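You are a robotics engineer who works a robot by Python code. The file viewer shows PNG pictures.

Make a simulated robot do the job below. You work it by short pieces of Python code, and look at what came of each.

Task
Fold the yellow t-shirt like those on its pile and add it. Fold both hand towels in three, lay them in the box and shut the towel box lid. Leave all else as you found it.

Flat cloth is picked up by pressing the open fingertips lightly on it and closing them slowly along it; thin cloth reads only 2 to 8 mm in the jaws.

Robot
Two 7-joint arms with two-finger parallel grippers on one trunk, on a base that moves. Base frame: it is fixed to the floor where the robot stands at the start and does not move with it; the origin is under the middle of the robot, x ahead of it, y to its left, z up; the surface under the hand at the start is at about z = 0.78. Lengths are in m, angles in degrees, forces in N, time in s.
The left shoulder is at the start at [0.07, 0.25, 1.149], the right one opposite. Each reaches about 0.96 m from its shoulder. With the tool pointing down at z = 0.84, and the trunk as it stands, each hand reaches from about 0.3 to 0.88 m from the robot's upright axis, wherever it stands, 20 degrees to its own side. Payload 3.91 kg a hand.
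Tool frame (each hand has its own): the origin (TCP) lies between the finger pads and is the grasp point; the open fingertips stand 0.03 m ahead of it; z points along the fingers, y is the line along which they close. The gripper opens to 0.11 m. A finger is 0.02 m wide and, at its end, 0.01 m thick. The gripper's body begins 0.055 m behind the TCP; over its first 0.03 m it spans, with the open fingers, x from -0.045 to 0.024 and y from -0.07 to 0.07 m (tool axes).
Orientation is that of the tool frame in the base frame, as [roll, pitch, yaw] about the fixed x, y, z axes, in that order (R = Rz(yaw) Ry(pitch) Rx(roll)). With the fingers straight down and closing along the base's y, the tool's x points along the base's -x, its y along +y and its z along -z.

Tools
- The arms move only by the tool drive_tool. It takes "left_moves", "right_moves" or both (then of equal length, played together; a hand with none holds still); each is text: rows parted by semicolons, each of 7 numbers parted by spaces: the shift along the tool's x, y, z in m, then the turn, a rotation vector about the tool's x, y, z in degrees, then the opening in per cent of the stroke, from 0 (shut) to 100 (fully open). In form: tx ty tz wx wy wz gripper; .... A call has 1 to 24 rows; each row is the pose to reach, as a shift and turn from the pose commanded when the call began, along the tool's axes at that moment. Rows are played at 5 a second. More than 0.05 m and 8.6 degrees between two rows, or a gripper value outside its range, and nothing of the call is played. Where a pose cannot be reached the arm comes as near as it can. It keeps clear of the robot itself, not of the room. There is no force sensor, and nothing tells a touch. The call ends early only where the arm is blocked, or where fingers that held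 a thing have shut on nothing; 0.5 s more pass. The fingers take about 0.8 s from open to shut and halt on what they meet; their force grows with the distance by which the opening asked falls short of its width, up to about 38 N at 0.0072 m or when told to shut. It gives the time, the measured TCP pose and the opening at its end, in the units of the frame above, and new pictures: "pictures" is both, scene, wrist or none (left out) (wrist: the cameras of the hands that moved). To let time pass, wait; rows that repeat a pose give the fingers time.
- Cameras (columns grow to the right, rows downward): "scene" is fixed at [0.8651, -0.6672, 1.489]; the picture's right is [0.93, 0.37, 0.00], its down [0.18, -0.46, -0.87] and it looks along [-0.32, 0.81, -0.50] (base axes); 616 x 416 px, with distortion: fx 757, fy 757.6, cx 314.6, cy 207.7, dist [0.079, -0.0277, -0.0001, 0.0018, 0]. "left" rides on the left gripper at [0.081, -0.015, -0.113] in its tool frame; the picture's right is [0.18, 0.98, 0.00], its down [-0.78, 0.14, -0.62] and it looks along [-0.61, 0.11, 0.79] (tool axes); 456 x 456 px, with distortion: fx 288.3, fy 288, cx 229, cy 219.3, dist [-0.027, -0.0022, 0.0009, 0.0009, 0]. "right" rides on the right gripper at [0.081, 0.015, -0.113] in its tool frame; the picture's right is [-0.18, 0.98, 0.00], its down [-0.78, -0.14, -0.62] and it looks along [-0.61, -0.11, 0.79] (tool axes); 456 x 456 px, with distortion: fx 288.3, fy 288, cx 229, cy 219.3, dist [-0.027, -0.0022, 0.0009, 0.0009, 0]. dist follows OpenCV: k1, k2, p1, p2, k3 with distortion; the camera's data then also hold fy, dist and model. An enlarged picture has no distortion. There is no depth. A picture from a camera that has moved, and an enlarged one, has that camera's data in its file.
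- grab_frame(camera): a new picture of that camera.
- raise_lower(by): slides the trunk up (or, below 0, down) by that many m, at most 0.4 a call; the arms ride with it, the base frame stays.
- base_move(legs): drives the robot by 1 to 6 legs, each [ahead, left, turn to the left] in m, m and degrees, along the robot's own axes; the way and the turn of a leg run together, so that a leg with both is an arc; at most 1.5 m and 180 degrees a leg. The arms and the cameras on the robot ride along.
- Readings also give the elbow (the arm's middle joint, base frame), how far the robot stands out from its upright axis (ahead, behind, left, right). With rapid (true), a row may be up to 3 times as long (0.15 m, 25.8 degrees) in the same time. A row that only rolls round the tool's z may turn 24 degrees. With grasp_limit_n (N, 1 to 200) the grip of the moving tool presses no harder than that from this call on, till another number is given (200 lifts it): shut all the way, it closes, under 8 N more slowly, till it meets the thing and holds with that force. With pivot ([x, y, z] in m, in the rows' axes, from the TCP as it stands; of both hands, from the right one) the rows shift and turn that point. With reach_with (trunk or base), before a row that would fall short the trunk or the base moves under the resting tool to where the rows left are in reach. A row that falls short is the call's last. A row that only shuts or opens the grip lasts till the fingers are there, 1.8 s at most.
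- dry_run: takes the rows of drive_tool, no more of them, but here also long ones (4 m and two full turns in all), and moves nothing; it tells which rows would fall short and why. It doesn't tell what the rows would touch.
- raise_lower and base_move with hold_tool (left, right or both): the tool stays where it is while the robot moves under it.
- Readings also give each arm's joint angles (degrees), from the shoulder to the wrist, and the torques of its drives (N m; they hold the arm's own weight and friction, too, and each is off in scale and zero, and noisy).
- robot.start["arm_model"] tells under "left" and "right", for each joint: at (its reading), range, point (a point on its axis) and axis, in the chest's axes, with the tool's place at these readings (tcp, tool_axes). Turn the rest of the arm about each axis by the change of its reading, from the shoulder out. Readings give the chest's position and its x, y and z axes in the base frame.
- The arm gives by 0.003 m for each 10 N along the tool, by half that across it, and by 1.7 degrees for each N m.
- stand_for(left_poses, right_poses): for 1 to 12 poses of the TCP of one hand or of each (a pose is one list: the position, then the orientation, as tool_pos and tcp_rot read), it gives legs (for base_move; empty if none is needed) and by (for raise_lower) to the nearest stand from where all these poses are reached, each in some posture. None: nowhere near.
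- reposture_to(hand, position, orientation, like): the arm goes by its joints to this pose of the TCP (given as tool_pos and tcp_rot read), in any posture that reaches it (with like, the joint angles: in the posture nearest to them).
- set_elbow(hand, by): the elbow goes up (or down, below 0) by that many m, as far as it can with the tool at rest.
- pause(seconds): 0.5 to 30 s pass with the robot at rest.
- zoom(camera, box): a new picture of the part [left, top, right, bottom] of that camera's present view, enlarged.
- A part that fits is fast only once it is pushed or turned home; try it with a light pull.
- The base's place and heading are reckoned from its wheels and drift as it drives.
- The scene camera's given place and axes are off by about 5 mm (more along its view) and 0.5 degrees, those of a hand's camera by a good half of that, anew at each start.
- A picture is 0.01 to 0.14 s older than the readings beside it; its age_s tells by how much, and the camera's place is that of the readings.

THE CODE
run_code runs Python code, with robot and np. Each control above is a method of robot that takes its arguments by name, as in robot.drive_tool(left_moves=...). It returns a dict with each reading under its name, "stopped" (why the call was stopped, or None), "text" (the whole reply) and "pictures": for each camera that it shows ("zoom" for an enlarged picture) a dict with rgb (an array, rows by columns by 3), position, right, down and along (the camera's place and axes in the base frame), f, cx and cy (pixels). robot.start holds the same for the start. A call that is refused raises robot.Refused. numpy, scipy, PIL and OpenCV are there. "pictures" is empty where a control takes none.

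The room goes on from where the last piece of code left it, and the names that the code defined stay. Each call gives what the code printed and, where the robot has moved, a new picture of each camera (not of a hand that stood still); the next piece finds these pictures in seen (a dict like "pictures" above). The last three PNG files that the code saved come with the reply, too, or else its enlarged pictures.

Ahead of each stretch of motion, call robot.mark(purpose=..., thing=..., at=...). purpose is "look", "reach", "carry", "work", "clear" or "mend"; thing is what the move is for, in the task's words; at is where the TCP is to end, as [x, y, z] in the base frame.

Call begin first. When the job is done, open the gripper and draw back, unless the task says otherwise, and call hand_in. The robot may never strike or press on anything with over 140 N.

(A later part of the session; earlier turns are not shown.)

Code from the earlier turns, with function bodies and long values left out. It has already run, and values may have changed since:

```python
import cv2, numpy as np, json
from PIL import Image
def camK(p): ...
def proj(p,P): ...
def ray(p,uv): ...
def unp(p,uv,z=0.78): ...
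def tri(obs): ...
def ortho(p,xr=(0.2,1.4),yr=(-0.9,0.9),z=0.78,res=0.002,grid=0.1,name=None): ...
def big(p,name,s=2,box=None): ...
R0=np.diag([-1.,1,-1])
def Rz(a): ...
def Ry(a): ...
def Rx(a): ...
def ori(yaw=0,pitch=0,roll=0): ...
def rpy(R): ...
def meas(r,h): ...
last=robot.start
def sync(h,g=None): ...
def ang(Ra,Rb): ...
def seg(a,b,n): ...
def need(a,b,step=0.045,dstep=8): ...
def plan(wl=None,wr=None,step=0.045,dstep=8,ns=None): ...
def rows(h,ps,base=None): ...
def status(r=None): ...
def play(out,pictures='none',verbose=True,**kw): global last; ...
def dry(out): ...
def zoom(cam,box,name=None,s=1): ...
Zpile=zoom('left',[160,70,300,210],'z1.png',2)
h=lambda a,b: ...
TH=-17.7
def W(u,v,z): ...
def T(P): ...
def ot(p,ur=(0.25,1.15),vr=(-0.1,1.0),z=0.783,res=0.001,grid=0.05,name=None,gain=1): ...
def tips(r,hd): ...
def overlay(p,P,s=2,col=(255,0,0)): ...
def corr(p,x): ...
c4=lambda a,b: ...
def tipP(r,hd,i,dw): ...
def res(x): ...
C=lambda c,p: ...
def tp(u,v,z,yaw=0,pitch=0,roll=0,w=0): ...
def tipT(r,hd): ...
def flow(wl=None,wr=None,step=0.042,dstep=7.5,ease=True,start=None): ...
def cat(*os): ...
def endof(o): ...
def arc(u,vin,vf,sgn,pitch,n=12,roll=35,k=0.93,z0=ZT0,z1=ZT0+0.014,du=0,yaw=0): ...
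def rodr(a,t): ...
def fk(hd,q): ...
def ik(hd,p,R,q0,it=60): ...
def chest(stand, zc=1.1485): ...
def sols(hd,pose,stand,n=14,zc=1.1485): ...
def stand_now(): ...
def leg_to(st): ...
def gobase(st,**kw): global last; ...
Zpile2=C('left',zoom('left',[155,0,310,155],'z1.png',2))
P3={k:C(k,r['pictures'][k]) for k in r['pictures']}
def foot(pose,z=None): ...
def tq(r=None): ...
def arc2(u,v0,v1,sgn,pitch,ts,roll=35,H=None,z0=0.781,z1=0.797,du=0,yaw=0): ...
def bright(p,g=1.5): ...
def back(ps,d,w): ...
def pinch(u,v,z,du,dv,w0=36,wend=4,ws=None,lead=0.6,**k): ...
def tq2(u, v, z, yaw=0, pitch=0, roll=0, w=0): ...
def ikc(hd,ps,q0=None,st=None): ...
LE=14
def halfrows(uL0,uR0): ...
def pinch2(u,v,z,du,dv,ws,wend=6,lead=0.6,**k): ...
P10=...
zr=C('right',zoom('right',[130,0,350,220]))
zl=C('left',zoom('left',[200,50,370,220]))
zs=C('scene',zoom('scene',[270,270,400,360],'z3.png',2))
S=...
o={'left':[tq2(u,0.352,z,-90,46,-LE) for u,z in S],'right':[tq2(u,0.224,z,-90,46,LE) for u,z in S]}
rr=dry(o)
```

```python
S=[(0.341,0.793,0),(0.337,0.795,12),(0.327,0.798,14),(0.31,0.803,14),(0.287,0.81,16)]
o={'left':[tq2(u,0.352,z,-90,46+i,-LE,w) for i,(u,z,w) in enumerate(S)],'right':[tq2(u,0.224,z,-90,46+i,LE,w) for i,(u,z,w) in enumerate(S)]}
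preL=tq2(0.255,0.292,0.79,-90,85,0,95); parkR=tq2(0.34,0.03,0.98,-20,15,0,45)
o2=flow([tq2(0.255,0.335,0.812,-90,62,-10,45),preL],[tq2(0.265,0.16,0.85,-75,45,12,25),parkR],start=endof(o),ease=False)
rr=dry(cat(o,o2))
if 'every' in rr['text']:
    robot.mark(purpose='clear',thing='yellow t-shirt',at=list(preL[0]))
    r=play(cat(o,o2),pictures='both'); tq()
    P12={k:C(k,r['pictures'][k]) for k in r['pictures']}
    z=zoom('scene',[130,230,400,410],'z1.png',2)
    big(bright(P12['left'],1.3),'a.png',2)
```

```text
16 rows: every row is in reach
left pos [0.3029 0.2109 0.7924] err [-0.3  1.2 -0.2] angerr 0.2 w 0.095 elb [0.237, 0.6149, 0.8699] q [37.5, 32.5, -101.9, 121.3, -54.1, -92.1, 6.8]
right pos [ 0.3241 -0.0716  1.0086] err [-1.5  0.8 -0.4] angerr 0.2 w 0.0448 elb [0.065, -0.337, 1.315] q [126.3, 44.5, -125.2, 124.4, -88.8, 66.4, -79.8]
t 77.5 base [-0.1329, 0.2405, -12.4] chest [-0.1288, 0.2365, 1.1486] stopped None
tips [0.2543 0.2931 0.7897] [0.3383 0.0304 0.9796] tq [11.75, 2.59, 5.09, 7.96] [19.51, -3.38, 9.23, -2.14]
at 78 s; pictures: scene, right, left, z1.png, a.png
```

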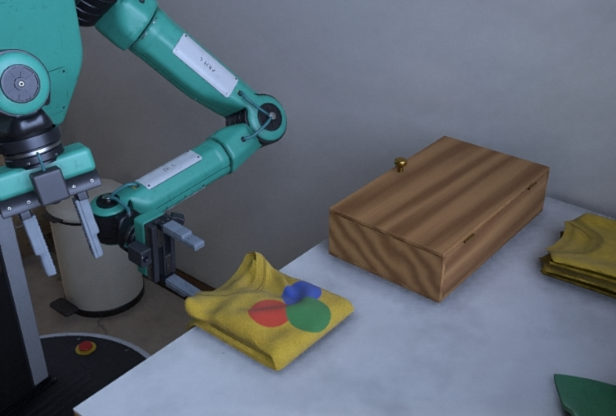

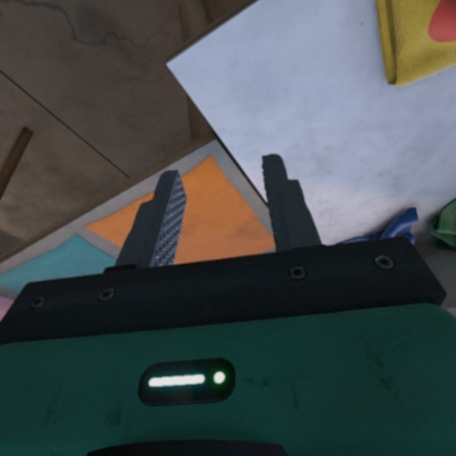

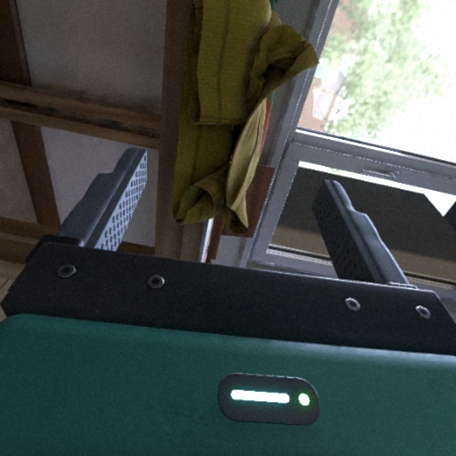

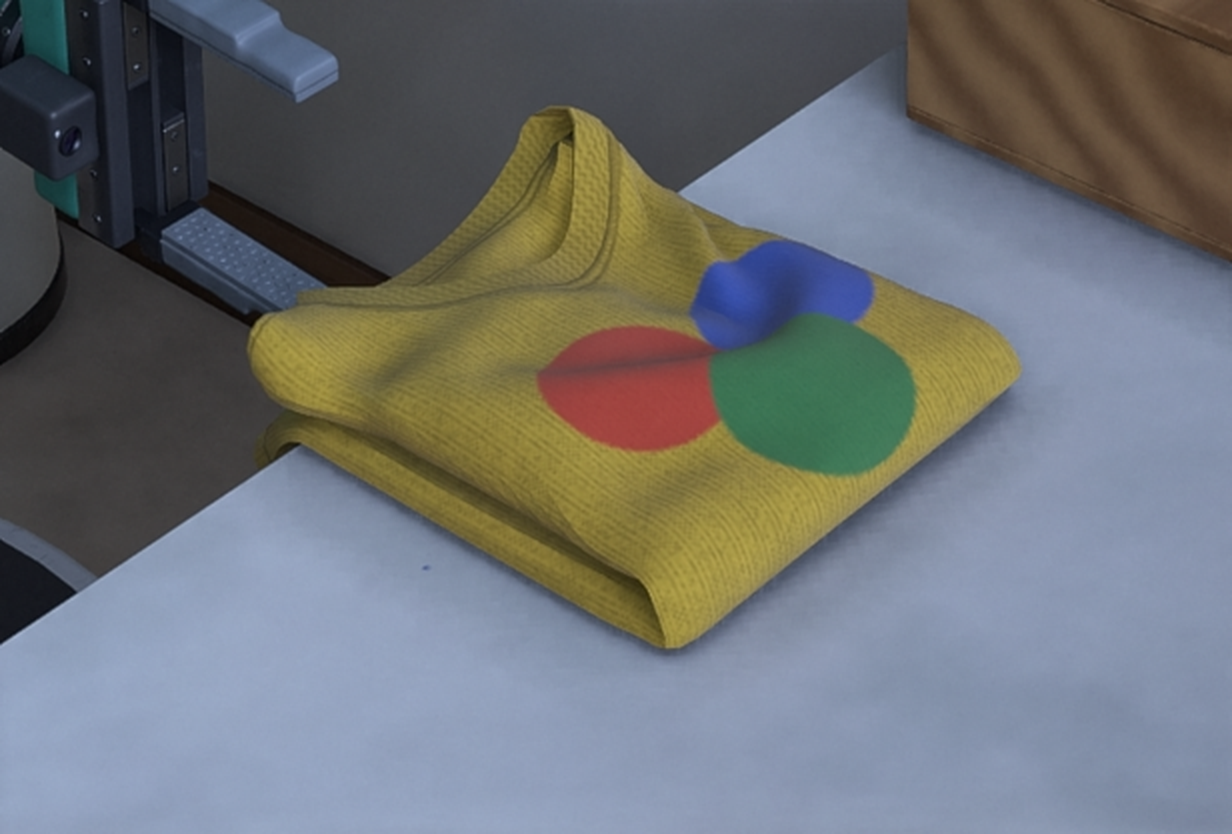

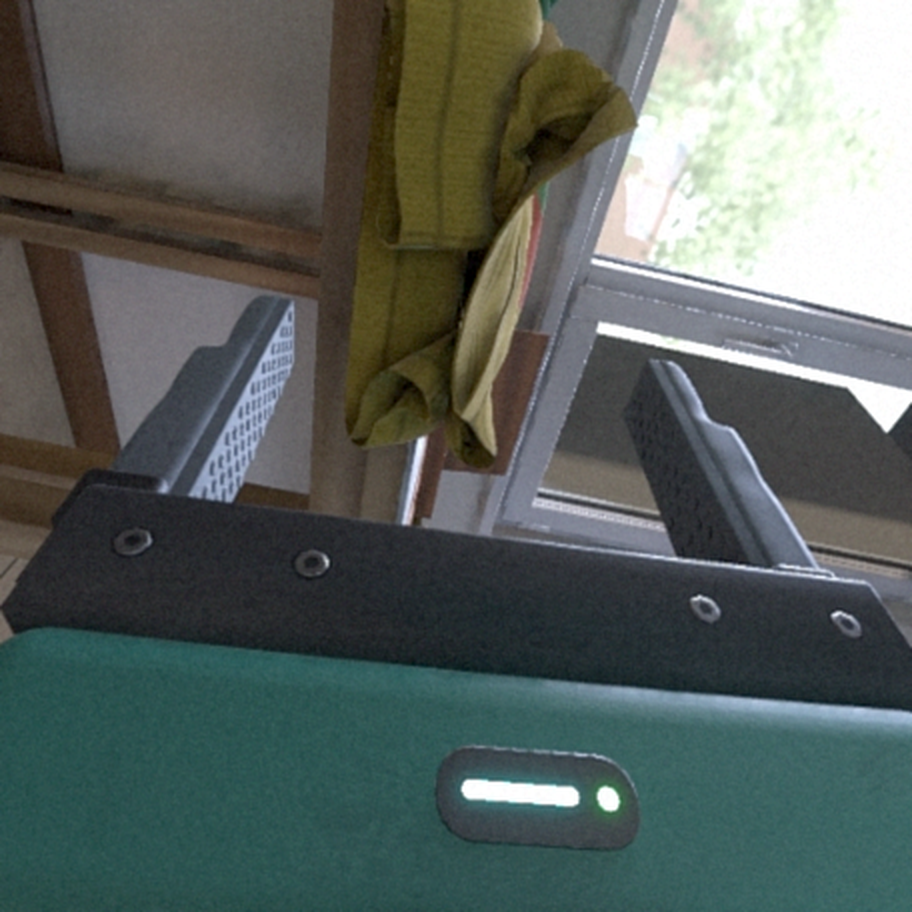

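```python
def onu(p,uv,u):
    c,v=ray(p,uv); c=T(c); v=v[0]@Rz(TH); return (c+v*(u-c[0])/v[0]).round(4)
zl=C('left',zoom('left',[120,0,360,240])); big(bright(zl,1.5),'z1.png',2)
for n,uv in dict(hemC=(355,300),hemL=(380,120),flapL=(390,243),hemR=(350,440),collarC=(468,310),neckL=(637,125),tableBottom=(320,250),tableTop=(415,480)).items(): print(n,[onu(P12['left'],h(*uv),u) for u in (0.31,0.322,0.335)])
zs=C('scene',zoom('scene',[165,240,300,345],'z2.png',2))
print(T(tri([(P12['left'],h(637,125)),(P12['scene'],(254,251))])[0]))
```

```text
hemC [array([0.31  , 0.2768, 0.7458]), array([0.322 , 0.2709, 0.7434]), array([0.335 , 0.2644, 0.7408])]
hemL [array([0.31  , 0.3383, 0.749 ]), array([0.322 , 0.3361, 0.7468]), array([0.335 , 0.3338, 0.7444])]
flapL [array([0.31  , 0.3008, 0.7564]), array([0.322 , 0.2963, 0.7546]), array([0.335 , 0.2914, 0.7527])]
hemR [array([0.31  , 0.2099, 0.7484]), array([0.322 , 0.1999, 0.7462]), array([0.335 , 0.1891, 0.7437])]
collarC [array([0.31  , 0.2821, 0.7877]), array([0.322 , 0.2765, 0.7878]), array([0.335 , 0.2704, 0.788 ])]
neckL [array([0.31  , 0.3521, 0.8257]), array([0.322 , 0.3508, 0.8282]), array([0.335 , 0.3494, 0.8309])]
tableBottom [array([0.31  , 0.2931, 0.732 ]), array([0.322 , 0.2882, 0.7288]), array([0.335 , 0.2828, 0.7253])]
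tableTop [array([0.31  , 0.194 , 0.7798]), array([0.322 , 0.183 , 0.7795]), array([0.335 , 0.1711, 0.7791])]
[0.3159 0.3507 0.8258]
at 78 s; pictures: z1.png, z2.png
```

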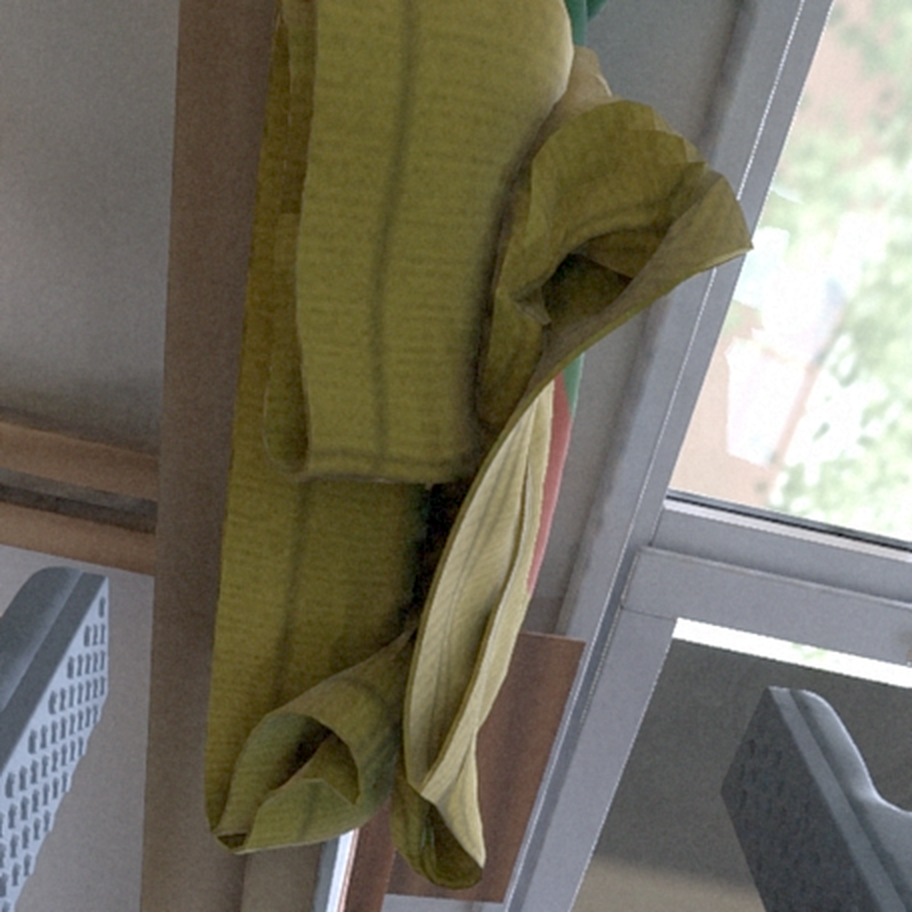

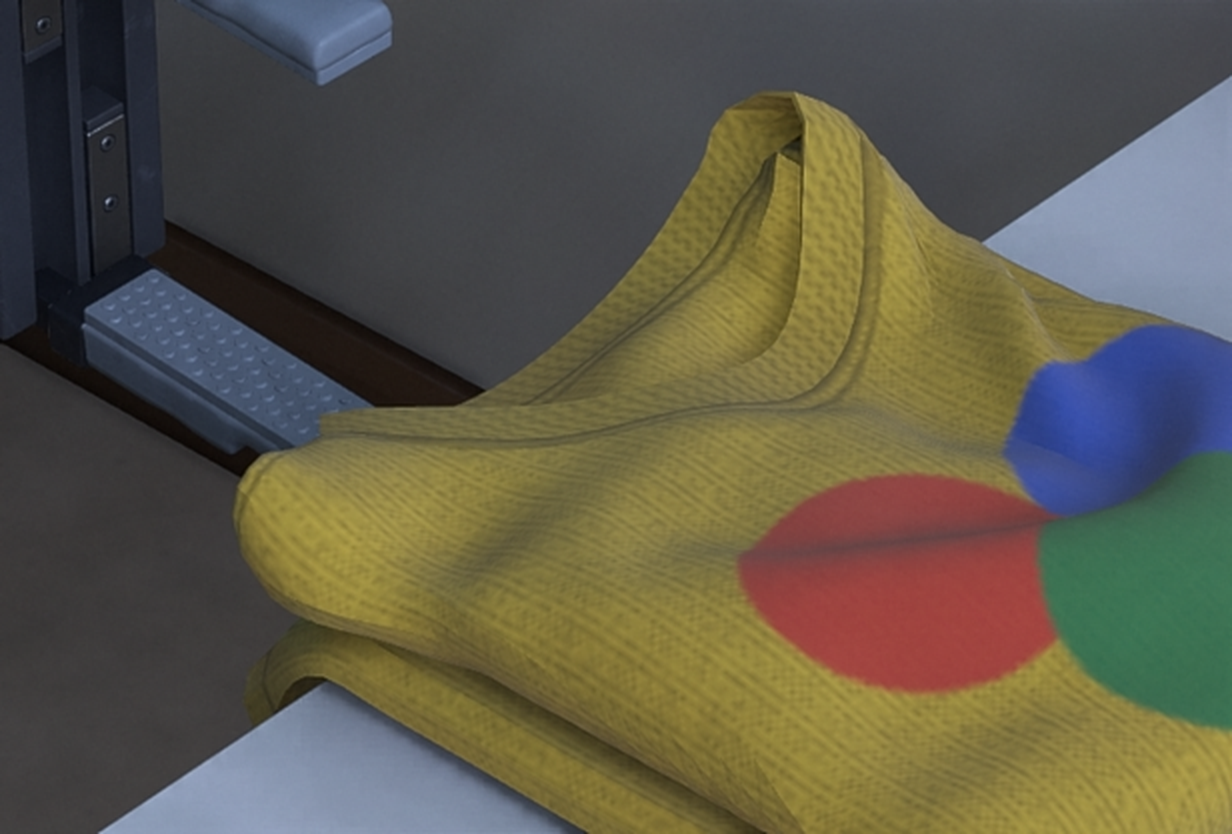

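```python
def lowpad(u,z,pi,w,v=0.287):
    n=np.array([np.cos(np.radians(pi)),np.sin(np.radians(pi))])
    return tq2(u+n[0]*w/2000,v,z+n[1]*w/2000,-90,pi,0,w)
print('neckR',T(tri([(zl,h(415,785)),(zs,h(322,412))])[0]))
zl12=zl
o=flow([lowpad(0.29,0.732,101,82)])
rr=dry(o)
if 'every' in rr['text']:
    robot.mark(purpose='reach',thing='yellow t-shirt',at=list(lowpad(0.345,0.798,97,4)[0]))
    r=play(o,pictures='both'); tq()
    zl13=C('left',zoom('left',[100,0,340,240])); big(bright(zl13,1.5),'z1.png',2)
```

```text
neckR [0.2886 0.2487 0.7914]
4 rows: every row is in reach
left pos [0.3272 0.1967 0.7668] err [-0.8  0.1  0.3] angerr 0.2 w 0.0809 elb [0.237, 0.5898, 0.859] q [37.2, 28.5, -104.4, 106.1, -70.1, -92.5, 17.7]
right pos [ 0.324  -0.0716  1.0086] err [-1.6  0.8 -0.4] angerr 0.2 w 0.0448 elb [0.0649, -0.337, 1.3158] q [126.2, 44.5, -125.3, 124.4, -88.9, 66.3, -79.7]
t 78.9 base [-0.1329, 0.2405, -12.4] chest [-0.1287, 0.2364, 1.1495] stopped None
tips [0.2813 0.2869 0.7726] [0.3382 0.0304 0.9796] tq [12.78, 2.03, 5.53, 6.79] [19.07, -3.47, 9.1, -2.54]
at 79 s; pictures: scene, left, z1.png
```

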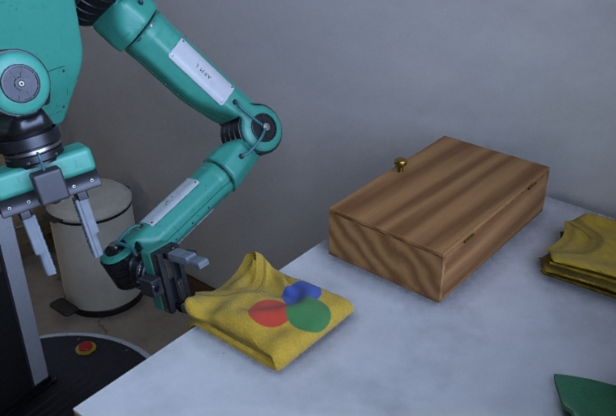

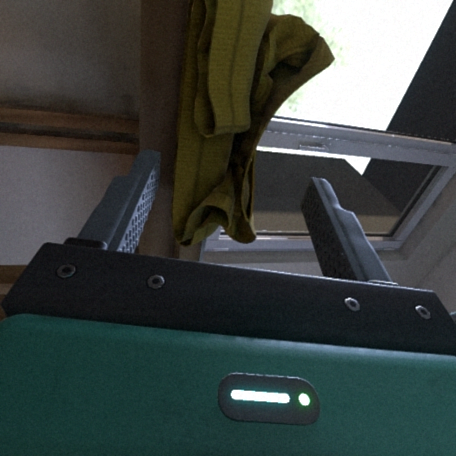

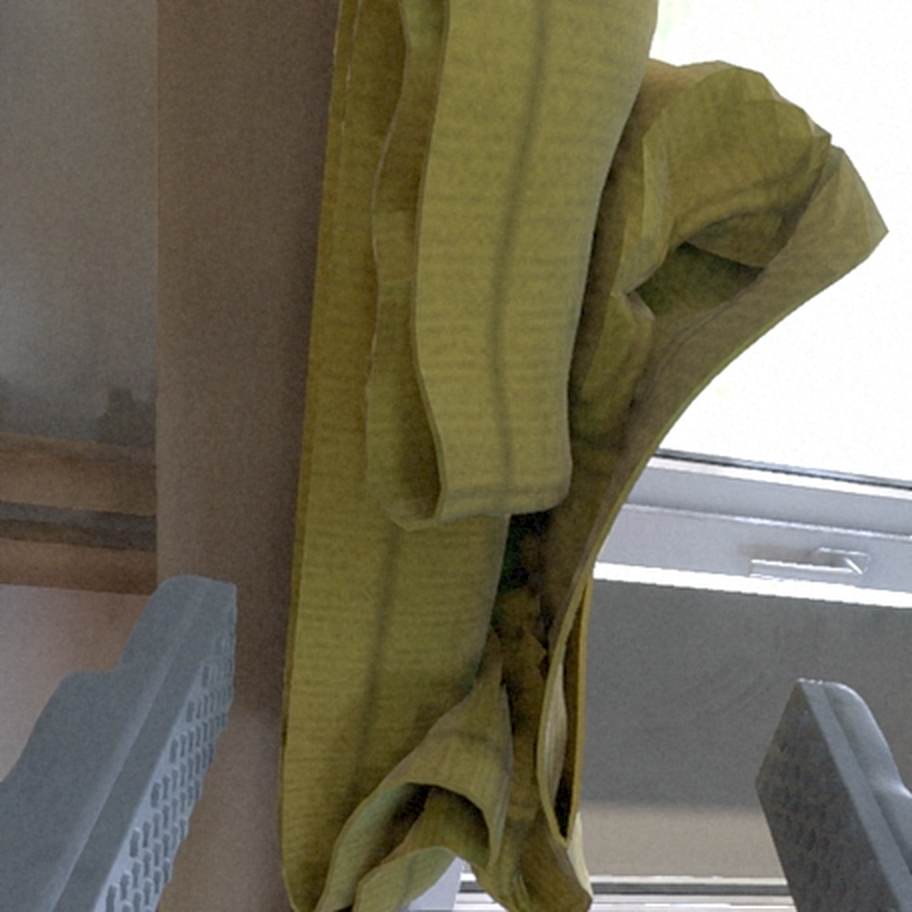

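```python
def uz(obs):
    A=[];b=[]
    for p,uv in obs:
        c,v=ray(p,uv); c=T(c); v=v[0]@Rz(TH); n=np.array([-v[2],v[0]]); n/=np.linalg.norm(n); A.append(n); b.append(n@c[[0,2]])
    return np.linalg.lstsq(np.array(A),np.array(b),rcond=None)[0].round(4)
print('hem',uz([(zl12,h(224,520)),(zl13,h(293,560))]),uz([(zl12,h(245,290)),(zl13,h(315,270))]))
print('table bottom',uz([(zl12,h(160,480)),(zl13,h(157,480))]))
print('flap corner',T(tri([(zl12,h(309,466)),(zl13,h(441,510))])[0]),'neckL',T(tri([(zl12,h(752,247)),(zl13,h(887,231))])[0]),'neckR',T(tri([(zl12,h(415,785)),(zl13,h(563,843))])[0]))
print('collar',uz([(zl12,h(440,560)),(zl13,h(576,590))]))
print('table top',uz([(zl12,h(325,880)),(zl13,h(400,905))]))
```

```text
hem [0.3239 0.7425] [0.3264 0.7427]
table bottom [0.3649 0.7179]
flap corner [0.2993 0.3062 0.7616] neckL [0.3177 0.3507 0.8278] neckR [0.289  0.2507 0.7916]
collar [0.3038 0.7876]
table top [0.3345 0.7751]
at 79 s; pictures: none, as the robot has not moved
```

```python
print('board',onu(P3['right'],h(400,122),0.337),onu(P3['right'],h(400,86),0.337))
S=[(0.312,0.733,102,82),(0.335,0.734,103,82),(0.342,0.738,103,80),(0.338,0.744,103,76),(0.331,0.749,103,72),(0.325,0.756,103,66),(0.321,0.763,102,59),(0.322,0.771,101,50),(0.326,0.778,99,41),(0.330,0.783,97,32),(0.331,0.784,96,22),(0.331,0.784,95,12),(0.331,0.786,95,0),(0.331,0.786,95,0)]
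o={'left':[lowpad(*s) for s in S]}
rr=dry(o)
bz=onu(P3['right'],h(400,86),0.337)[2]
if 'every' in rr['text'] and bz>0.747:
    r=play(o,pictures='both'); tq()
    z=zoom('left',[120,20,360,260]); big(bright(z,1.5),'z1.png',2)
    z=zoom('scene',[130,230,400,410],'z2.png',2)
```

```text
board [0.337  0.4277 0.7668] [0.337  0.4282 0.7498]
14 rows: every row is in reach
left pos [0.3736 0.1823 0.7836] err [-0.5  0.4  0.2] angerr 0.2 w 0.0042 elb [0.2572, 0.5881, 0.877] q [41.3, 28.9, -100.3, 107.8, -59.2, -86.8, 15.1]
right pos [ 0.3241 -0.0717  1.0086] err [-1.5  0.7 -0.4] angerr 0.2 w 0.0448 elb [0.065, -0.3369, 1.315] q [126.3, 44.5, -125.2, 124.4, -88.9, 66.4, -79.7]
t 81.9 base [-0.1329, 0.2405, -12.4] chest [-0.1285, 0.2364, 1.1489] stopped None
tips [0.3304 0.2873 0.7863] [0.3384 0.0303 0.9796] tq [14.63, 1.34, 6.51, 6.74] [19.32, -3.09, 9.11, -2.33]
at 82 s; pictures: scene, left, z1.png, z2.png
```

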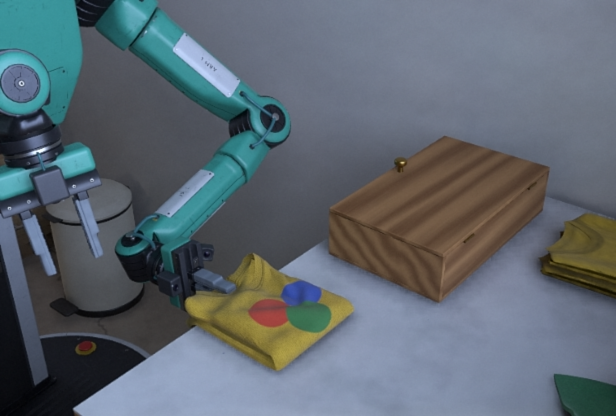

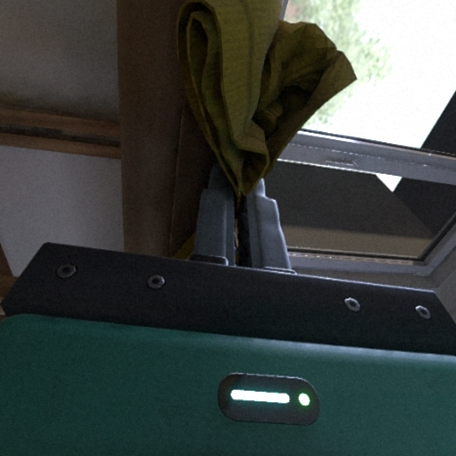

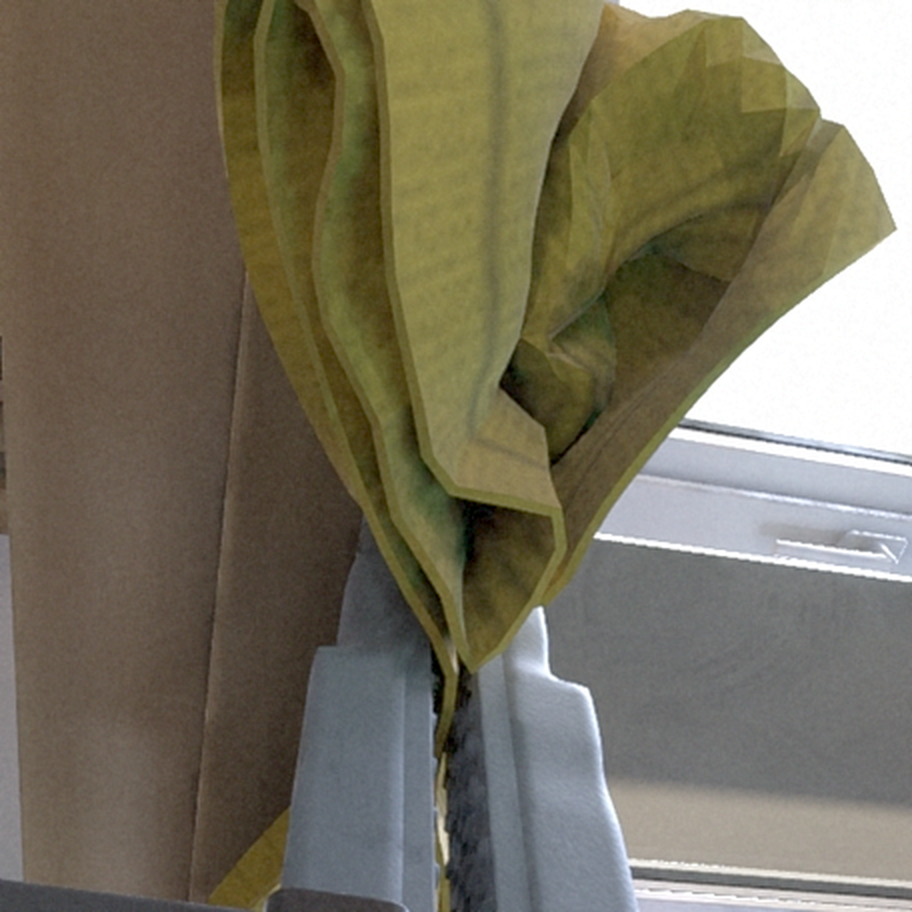

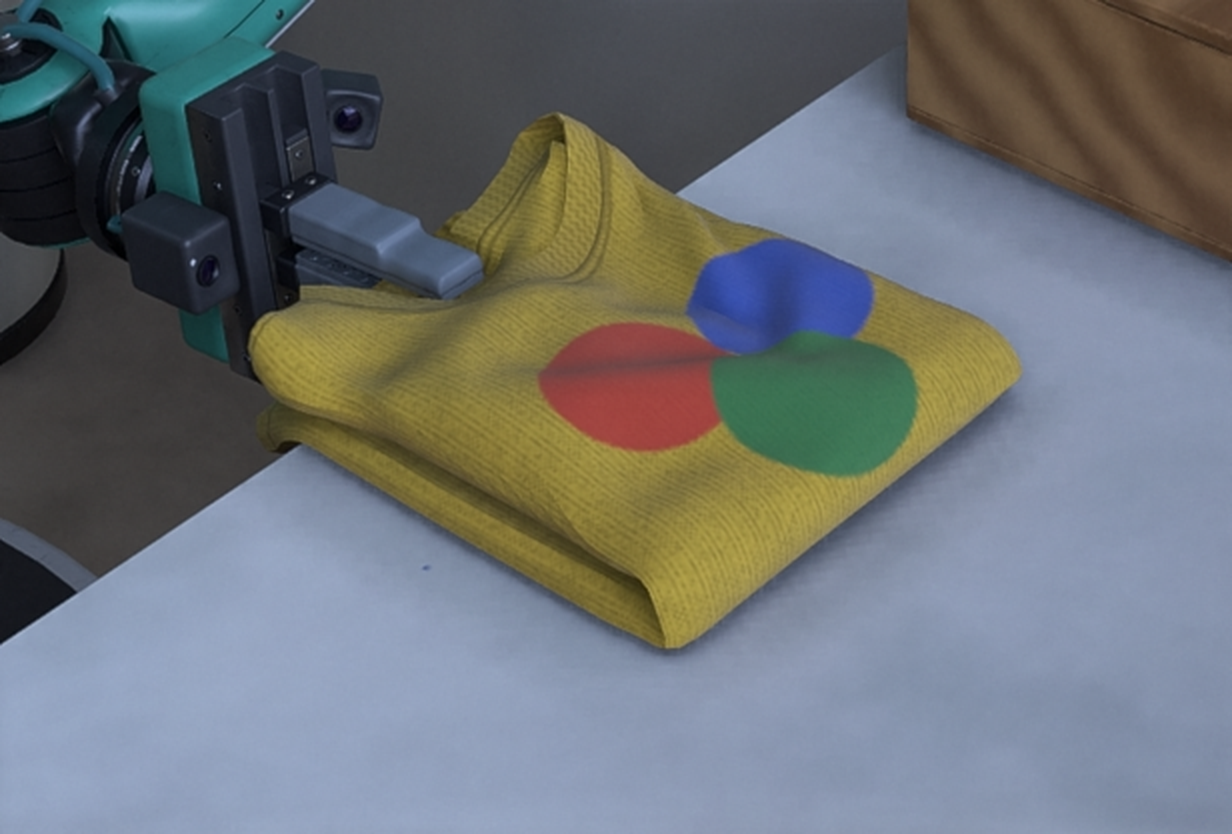

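```python
Zp1=C('left',Zpile)
for n,a,b in [('rg',(268,712),(337,702)),('bg',(458,750),(550,703)),('neck',(470,401),(436,221)),('farR',(106,770),(180,802)),('farL',(615,853),(745,818)),('shR',(120,235),(36,72)),('shL',(806,378),(855,62))]:
    X,e=tri([(Zp1,h(*a)),(Zpile2,h(*b))]); print(n,T(X),e,T(unp(Zpile2,h(*b),0.81)))
o=flow([tq2(0.335,0.287,0.815,-90,92),tq2(0.362,0.287,0.87,-90,80),tq2(0.41,0.287,0.925,-90,66),tq2(0.46,0.287,0.98,-90,52),tq2(0.475,0.29,1.04,-90,44),tq2(0.475,0.30,1.10,-90,40)],step=0.03)
rr=dry(o)
if 'every' in rr['text']:
    robot.mark(purpose='carry',thing='yellow t-shirt',at=list(W(0.68,0.73,0.85)))
    r=play(o,pictures='both'); tq()
    z=zoom('scene',[200,40,480,260],'z2.png',2)
```

```text
rg [0.8374 0.7136 0.8062] [0.0004, 0.0004] [0.8348 0.7142 0.81  ]
bg [0.8283 0.7747 0.8101] [0.0008, 0.0008] [0.828  0.7754 0.81  ]
neck [0.7066 0.7343 0.8134] [0.0031, 0.0031] [0.7094 0.7316 0.81  ]
farR [0.8684 0.6688 0.8187] [0.0002, 0.0002] [0.8743 0.6676 0.81  ]
farL [0.8653 0.8424 0.8005] [0.0004, 0.0004] [0.8592 0.8398 0.81  ]
shR [0.6898 0.6409 0.8116] [0.0008, 0.0008] [0.6899 0.6413 0.81  ]
shL [0.6698 0.818  0.8115] [0.0005, 0.0005] [0.6699 0.8188 0.81  ]
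14 rows: every row is in reach
left pos [0.5245 0.1477 1.1235] err [-0.9  0.5  0.5] angerr 0.1 w 0.0042 elb [0.385, 0.5152, 1.1011] q [81.3, 21.8, -60.2, 102.5, 48.3, -100.5, -30.6]
right pos [ 0.3241 -0.0718  1.0086] err [-1.5  0.6 -0.4] angerr 0.3 w 0.0448 elb [0.064, -0.3371, 1.3149] q [126.4, 44.5, -125.2, 124.6, -88.8, 66.5, -79.7]
t 85.6 base [-0.1329, 0.2405, -12.4] chest [-0.1278, 0.236, 1.1484] stopped None
tips [0.4741 0.3002 1.1006] [0.3384 0.0302 0.9796] tq [24.94, -0.01, 9.63, 1.03] [18.98, -3.0, 9.08, -2.41]
at 87 s; pictures: scene, left, z2.png
```

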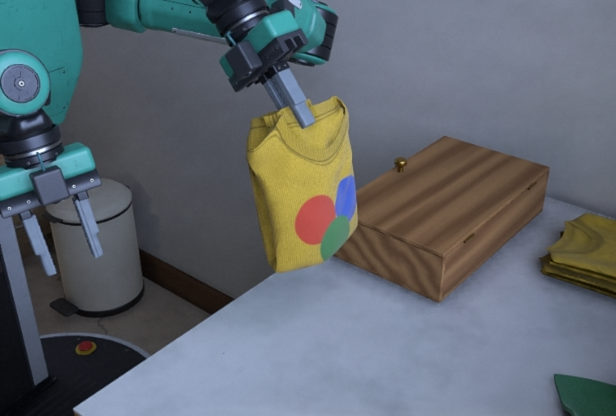

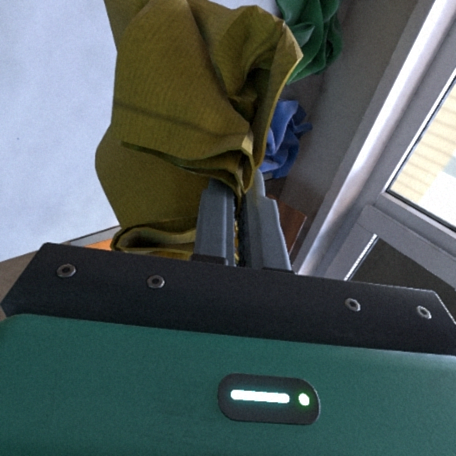

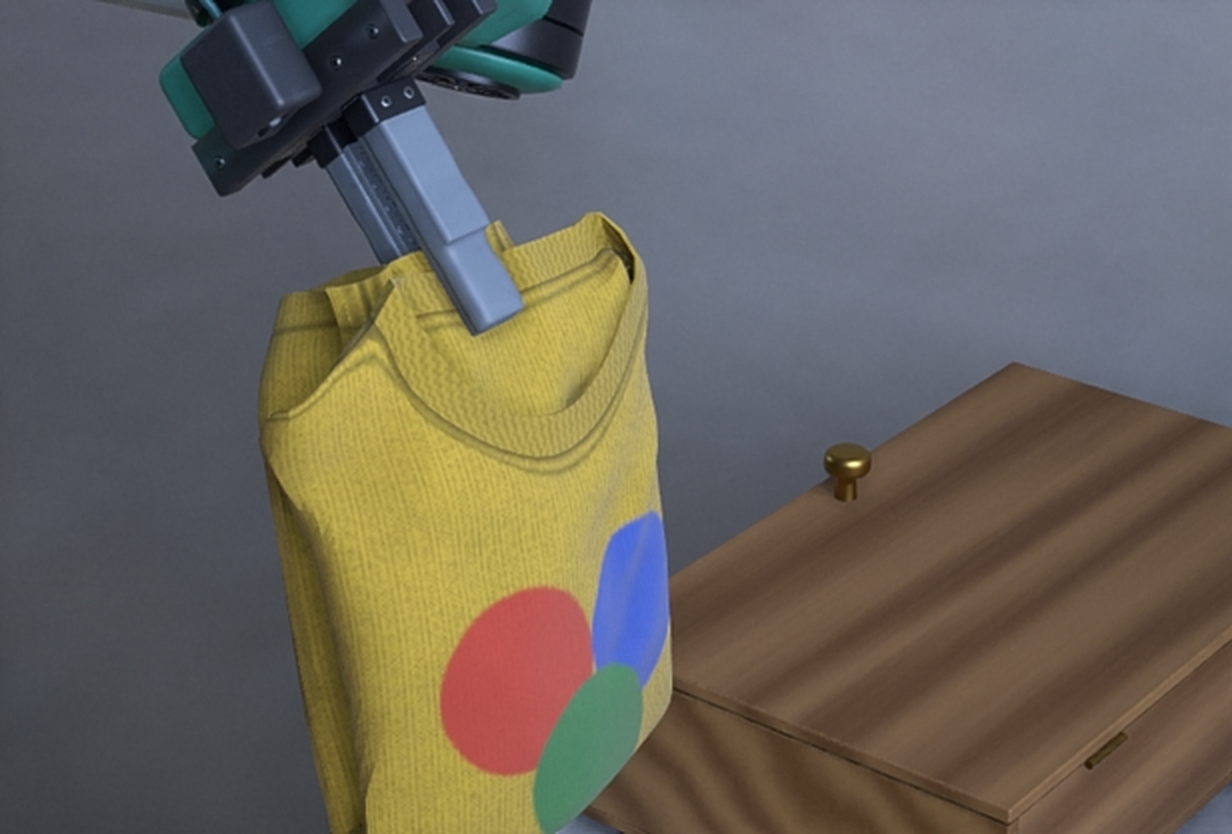

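```python
r=gobase((0.07,0.19,5)); tq()
def tq3(u,v,z,hd,pitch,w=0,spin=-90,roll=0):
    R=Rz(TH+hd)@Ry(-pitch)@Rx(roll)@Rz(spin)@R0; return [W(u,v,z)-0.03*R[:,2],R,w/1.1]
def onpile(s,z,pi,w=0): return tq3(0.867-s*np.cos(np.radians(6)),0.753-s*np.sin(np.radians(6)),z,6,pi,w)
o=flow([tq3(0.79,0.55,1.09,3,42),onpile(0.03,1.04,45)],step=0.035)
lay=[(0.028,1.01,45),(0.029,0.99,45),(0.04,0.974,45),(0.063,0.955,44),(0.09,0.931,42),(0.117,0.903,39),(0.14,0.877,35),(0.158,0.853,30),(0.169,0.837,26),(0.174,0.829,24)]
olay={'left':[onpile(*x) for x in lay]}
rr=dry(cat({'left':o['left'][1::2]},olay))
for x in (lay[0],lay[4],lay[-1]): print([np.round(a,2) for a in ikc('left',onpile(*x))])
```

```text
leg [0.2688, -0.0229, -0.3]
left pos [0.779  0.0648 1.1247] err [0. 0. 0.] angerr 0.0 w 0.0042 elb [0.643, 0.433, 1.101] q [81.3, 21.9, -60.2, 102.7, 48.3, -100.5, -30.5]
right pos [ 0.5782 -0.1541  1.0101] err [0. 0. 0.] angerr 0.0 w 0.0448 elb [0.3177, -0.419, 1.3162] q [126.5, 44.6, -125.1, 124.7, -88.8, 66.5, -79.6]
t 91.5 base [0.1222, 0.1598, -12.8] chest [0.128, 0.1554, 1.1484] stopped None
stand [0.0678 0.1894 4.9   ] [0.69, 0.29, 0.46, 0.6]
tips [0.7418 0.2985 1.1018] [0.6055 0.029  0.9812] tq [23.76, -0.39, 9.23, 0.82] [18.38, -3.76, 8.67, -2.74]
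17 rows: every row is in reach
[array([ 68.59,  53.17, -51.94,  74.16,  59.56, -62.47, -73.37]), np.float64(0.0), array([0.33, 0.77, 1.07]), array([0.68, 0.73, 1.17])]
[array([ 58.76,  61.14, -53.68,  85.87,  59.16, -57.98, -66.15]), np.float64(0.0), array([0.27, 0.8 , 1.05]), array([0.63, 0.73, 1.09])]
[array([ 52.  ,  63.82, -55.89,  89.1 ,  65.02, -66.82, -66.34]), np.float64(0.0), array([0.24, 0.81, 1.04]), array([0.6 , 0.73, 1.03])]
at 92 s; pictures: scene, right, left
```

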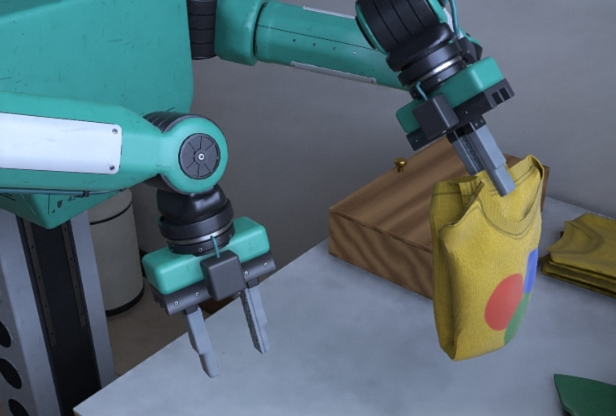

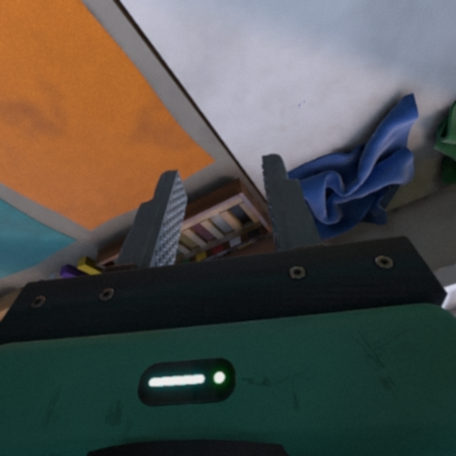

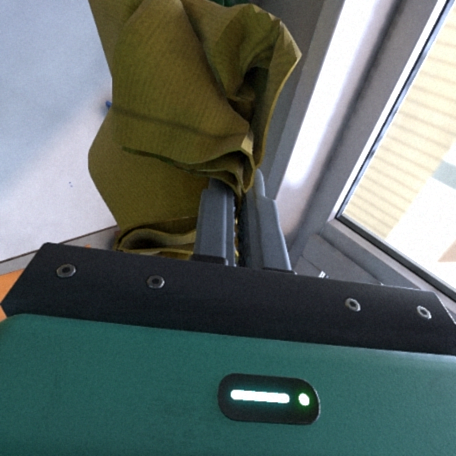

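```python
zs=C('scene',zoom('scene',[400,130,616,380]))
p,R=meas(last,'left'); tipc=p+0.03*R[:,2]
pts_=np.vstack([tips(last,'left')]+[W(0.742+du,0.2985+dv,z) for du in (0,0.02) for dv in (-0.083,0.083) for z in (0.92,)])
Image.fromarray(overlay(zs,pts_)).save('a.png')
zs2=C('scene',zoom('scene',[170,310,300,398])); Image.fromarray(overlay(zs2,tips(last,'right'))).save('b.png')
P13={k:C(k,seen[k]) for k in seen}
Zb1=C('right',zoom('right',[280,80,456,256])); big(bright(Zb1,1.6),'c.png',2)
```

```text
at 95 s; pictures: a.png, b.png, c.png
```

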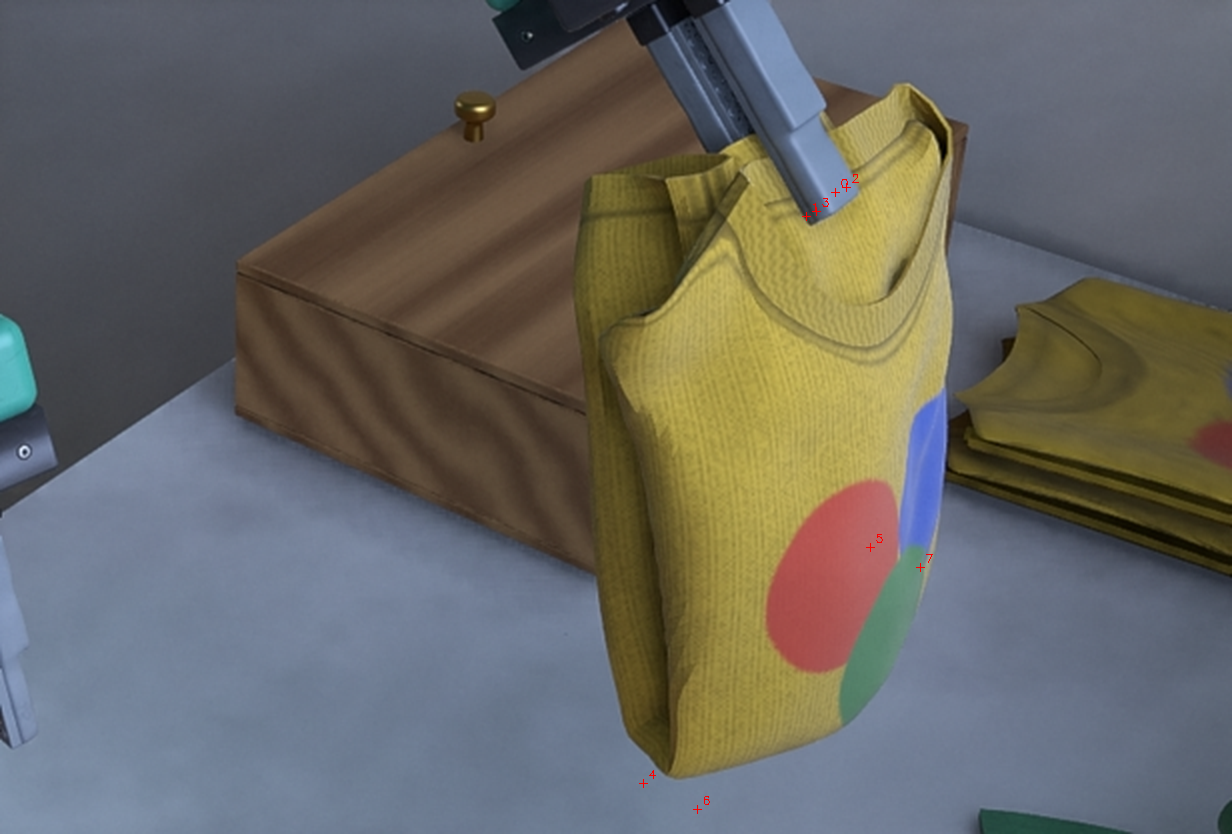

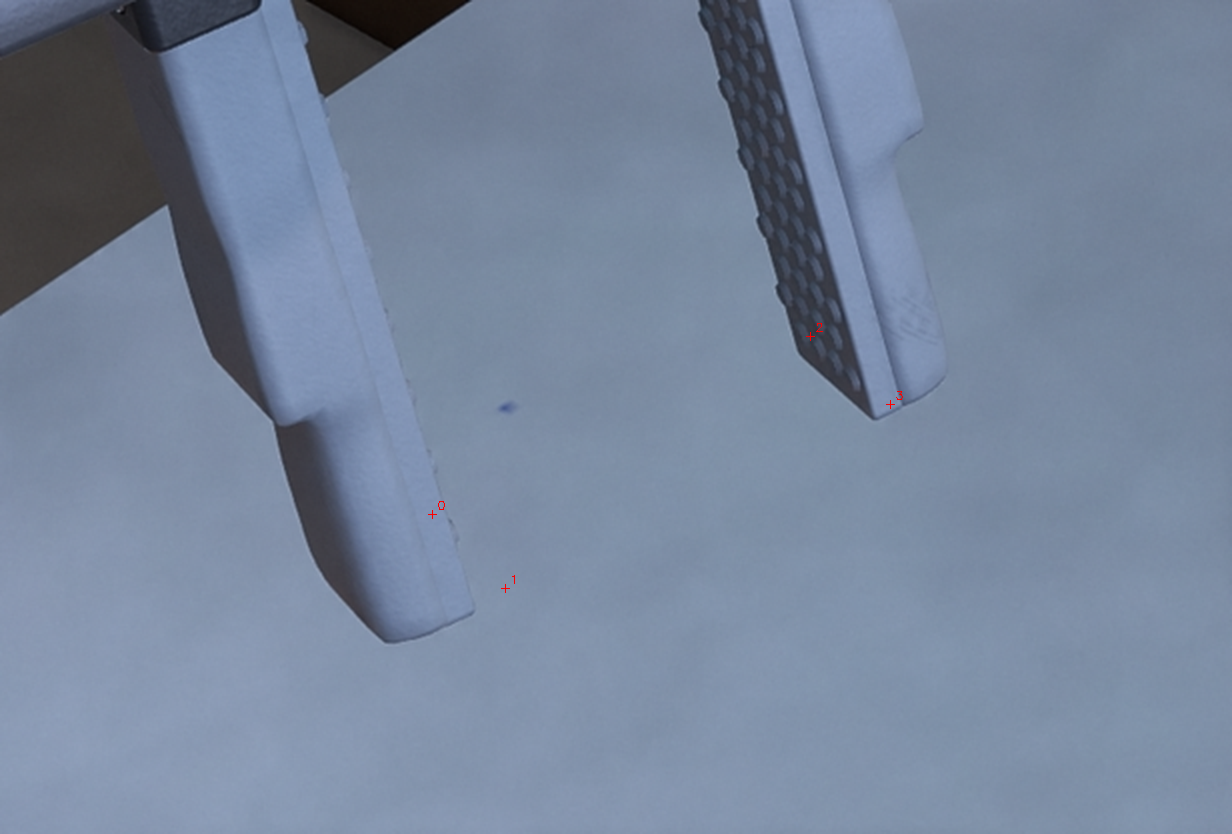

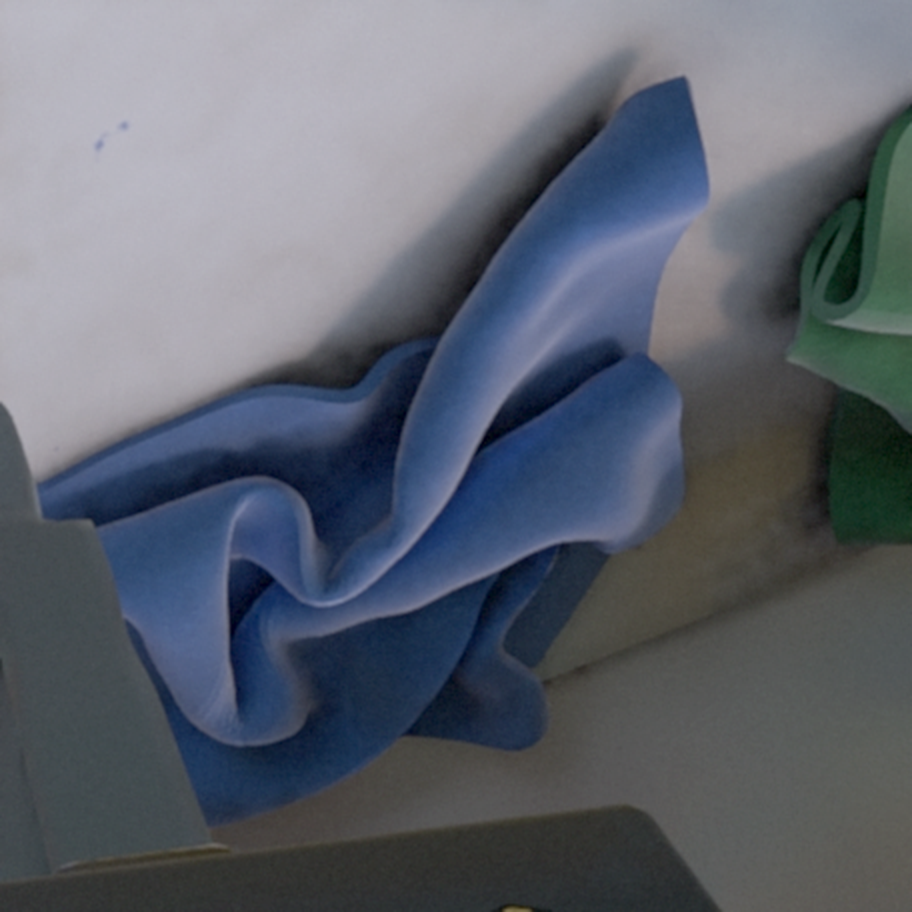

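```python
o=flow([tq3(0.80,0.56,1.085,3,43),onpile(0.03,1.04,45),onpile(0.028,1.0,45)],step=0.033)
r=play(o,pictures='both'); tq(); print('elbow',T(r['left_elbow']),r['stands out'])
zs=C('scene',zoom('scene',[500,90,616,310],'a.png',2))
big(bright(r['pictures']['left'],1.3),'b.png',2)
```

```text
left pos [1.008  0.4635 1.0193] err [ 1.3 -0.2 -1.9] angerr 0.1 w 0.0042 elb [0.5461, 0.637, 1.059] q [66.0, 53.1, -48.9, 75.6, 57.9, -63.0, -73.3]
right pos [ 0.5806 -0.1531  1.0091] err [ 2.4  1.  -1. ] angerr 0.1 w 0.0448 elb [0.319, -0.418, 1.3159] q [126.3, 44.5, -125.2, 124.5, -88.9, 66.4, -79.6]
t 99.1 base [0.1223, 0.1598, -12.8] chest [0.1294, 0.1568, 1.1491] stopped None
tips [0.8404 0.7503 0.998 ] [0.6075 0.0307 0.9801] tq [22.81, 7.45, 9.83, 3.13] [19.0, -3.36, 9.0, -2.3]
elbow [0.3266 0.7729 1.059 ] [0.83, 0.29, 0.64, 0.6]
at 100 s; pictures: scene, left, a.png, b.png
```

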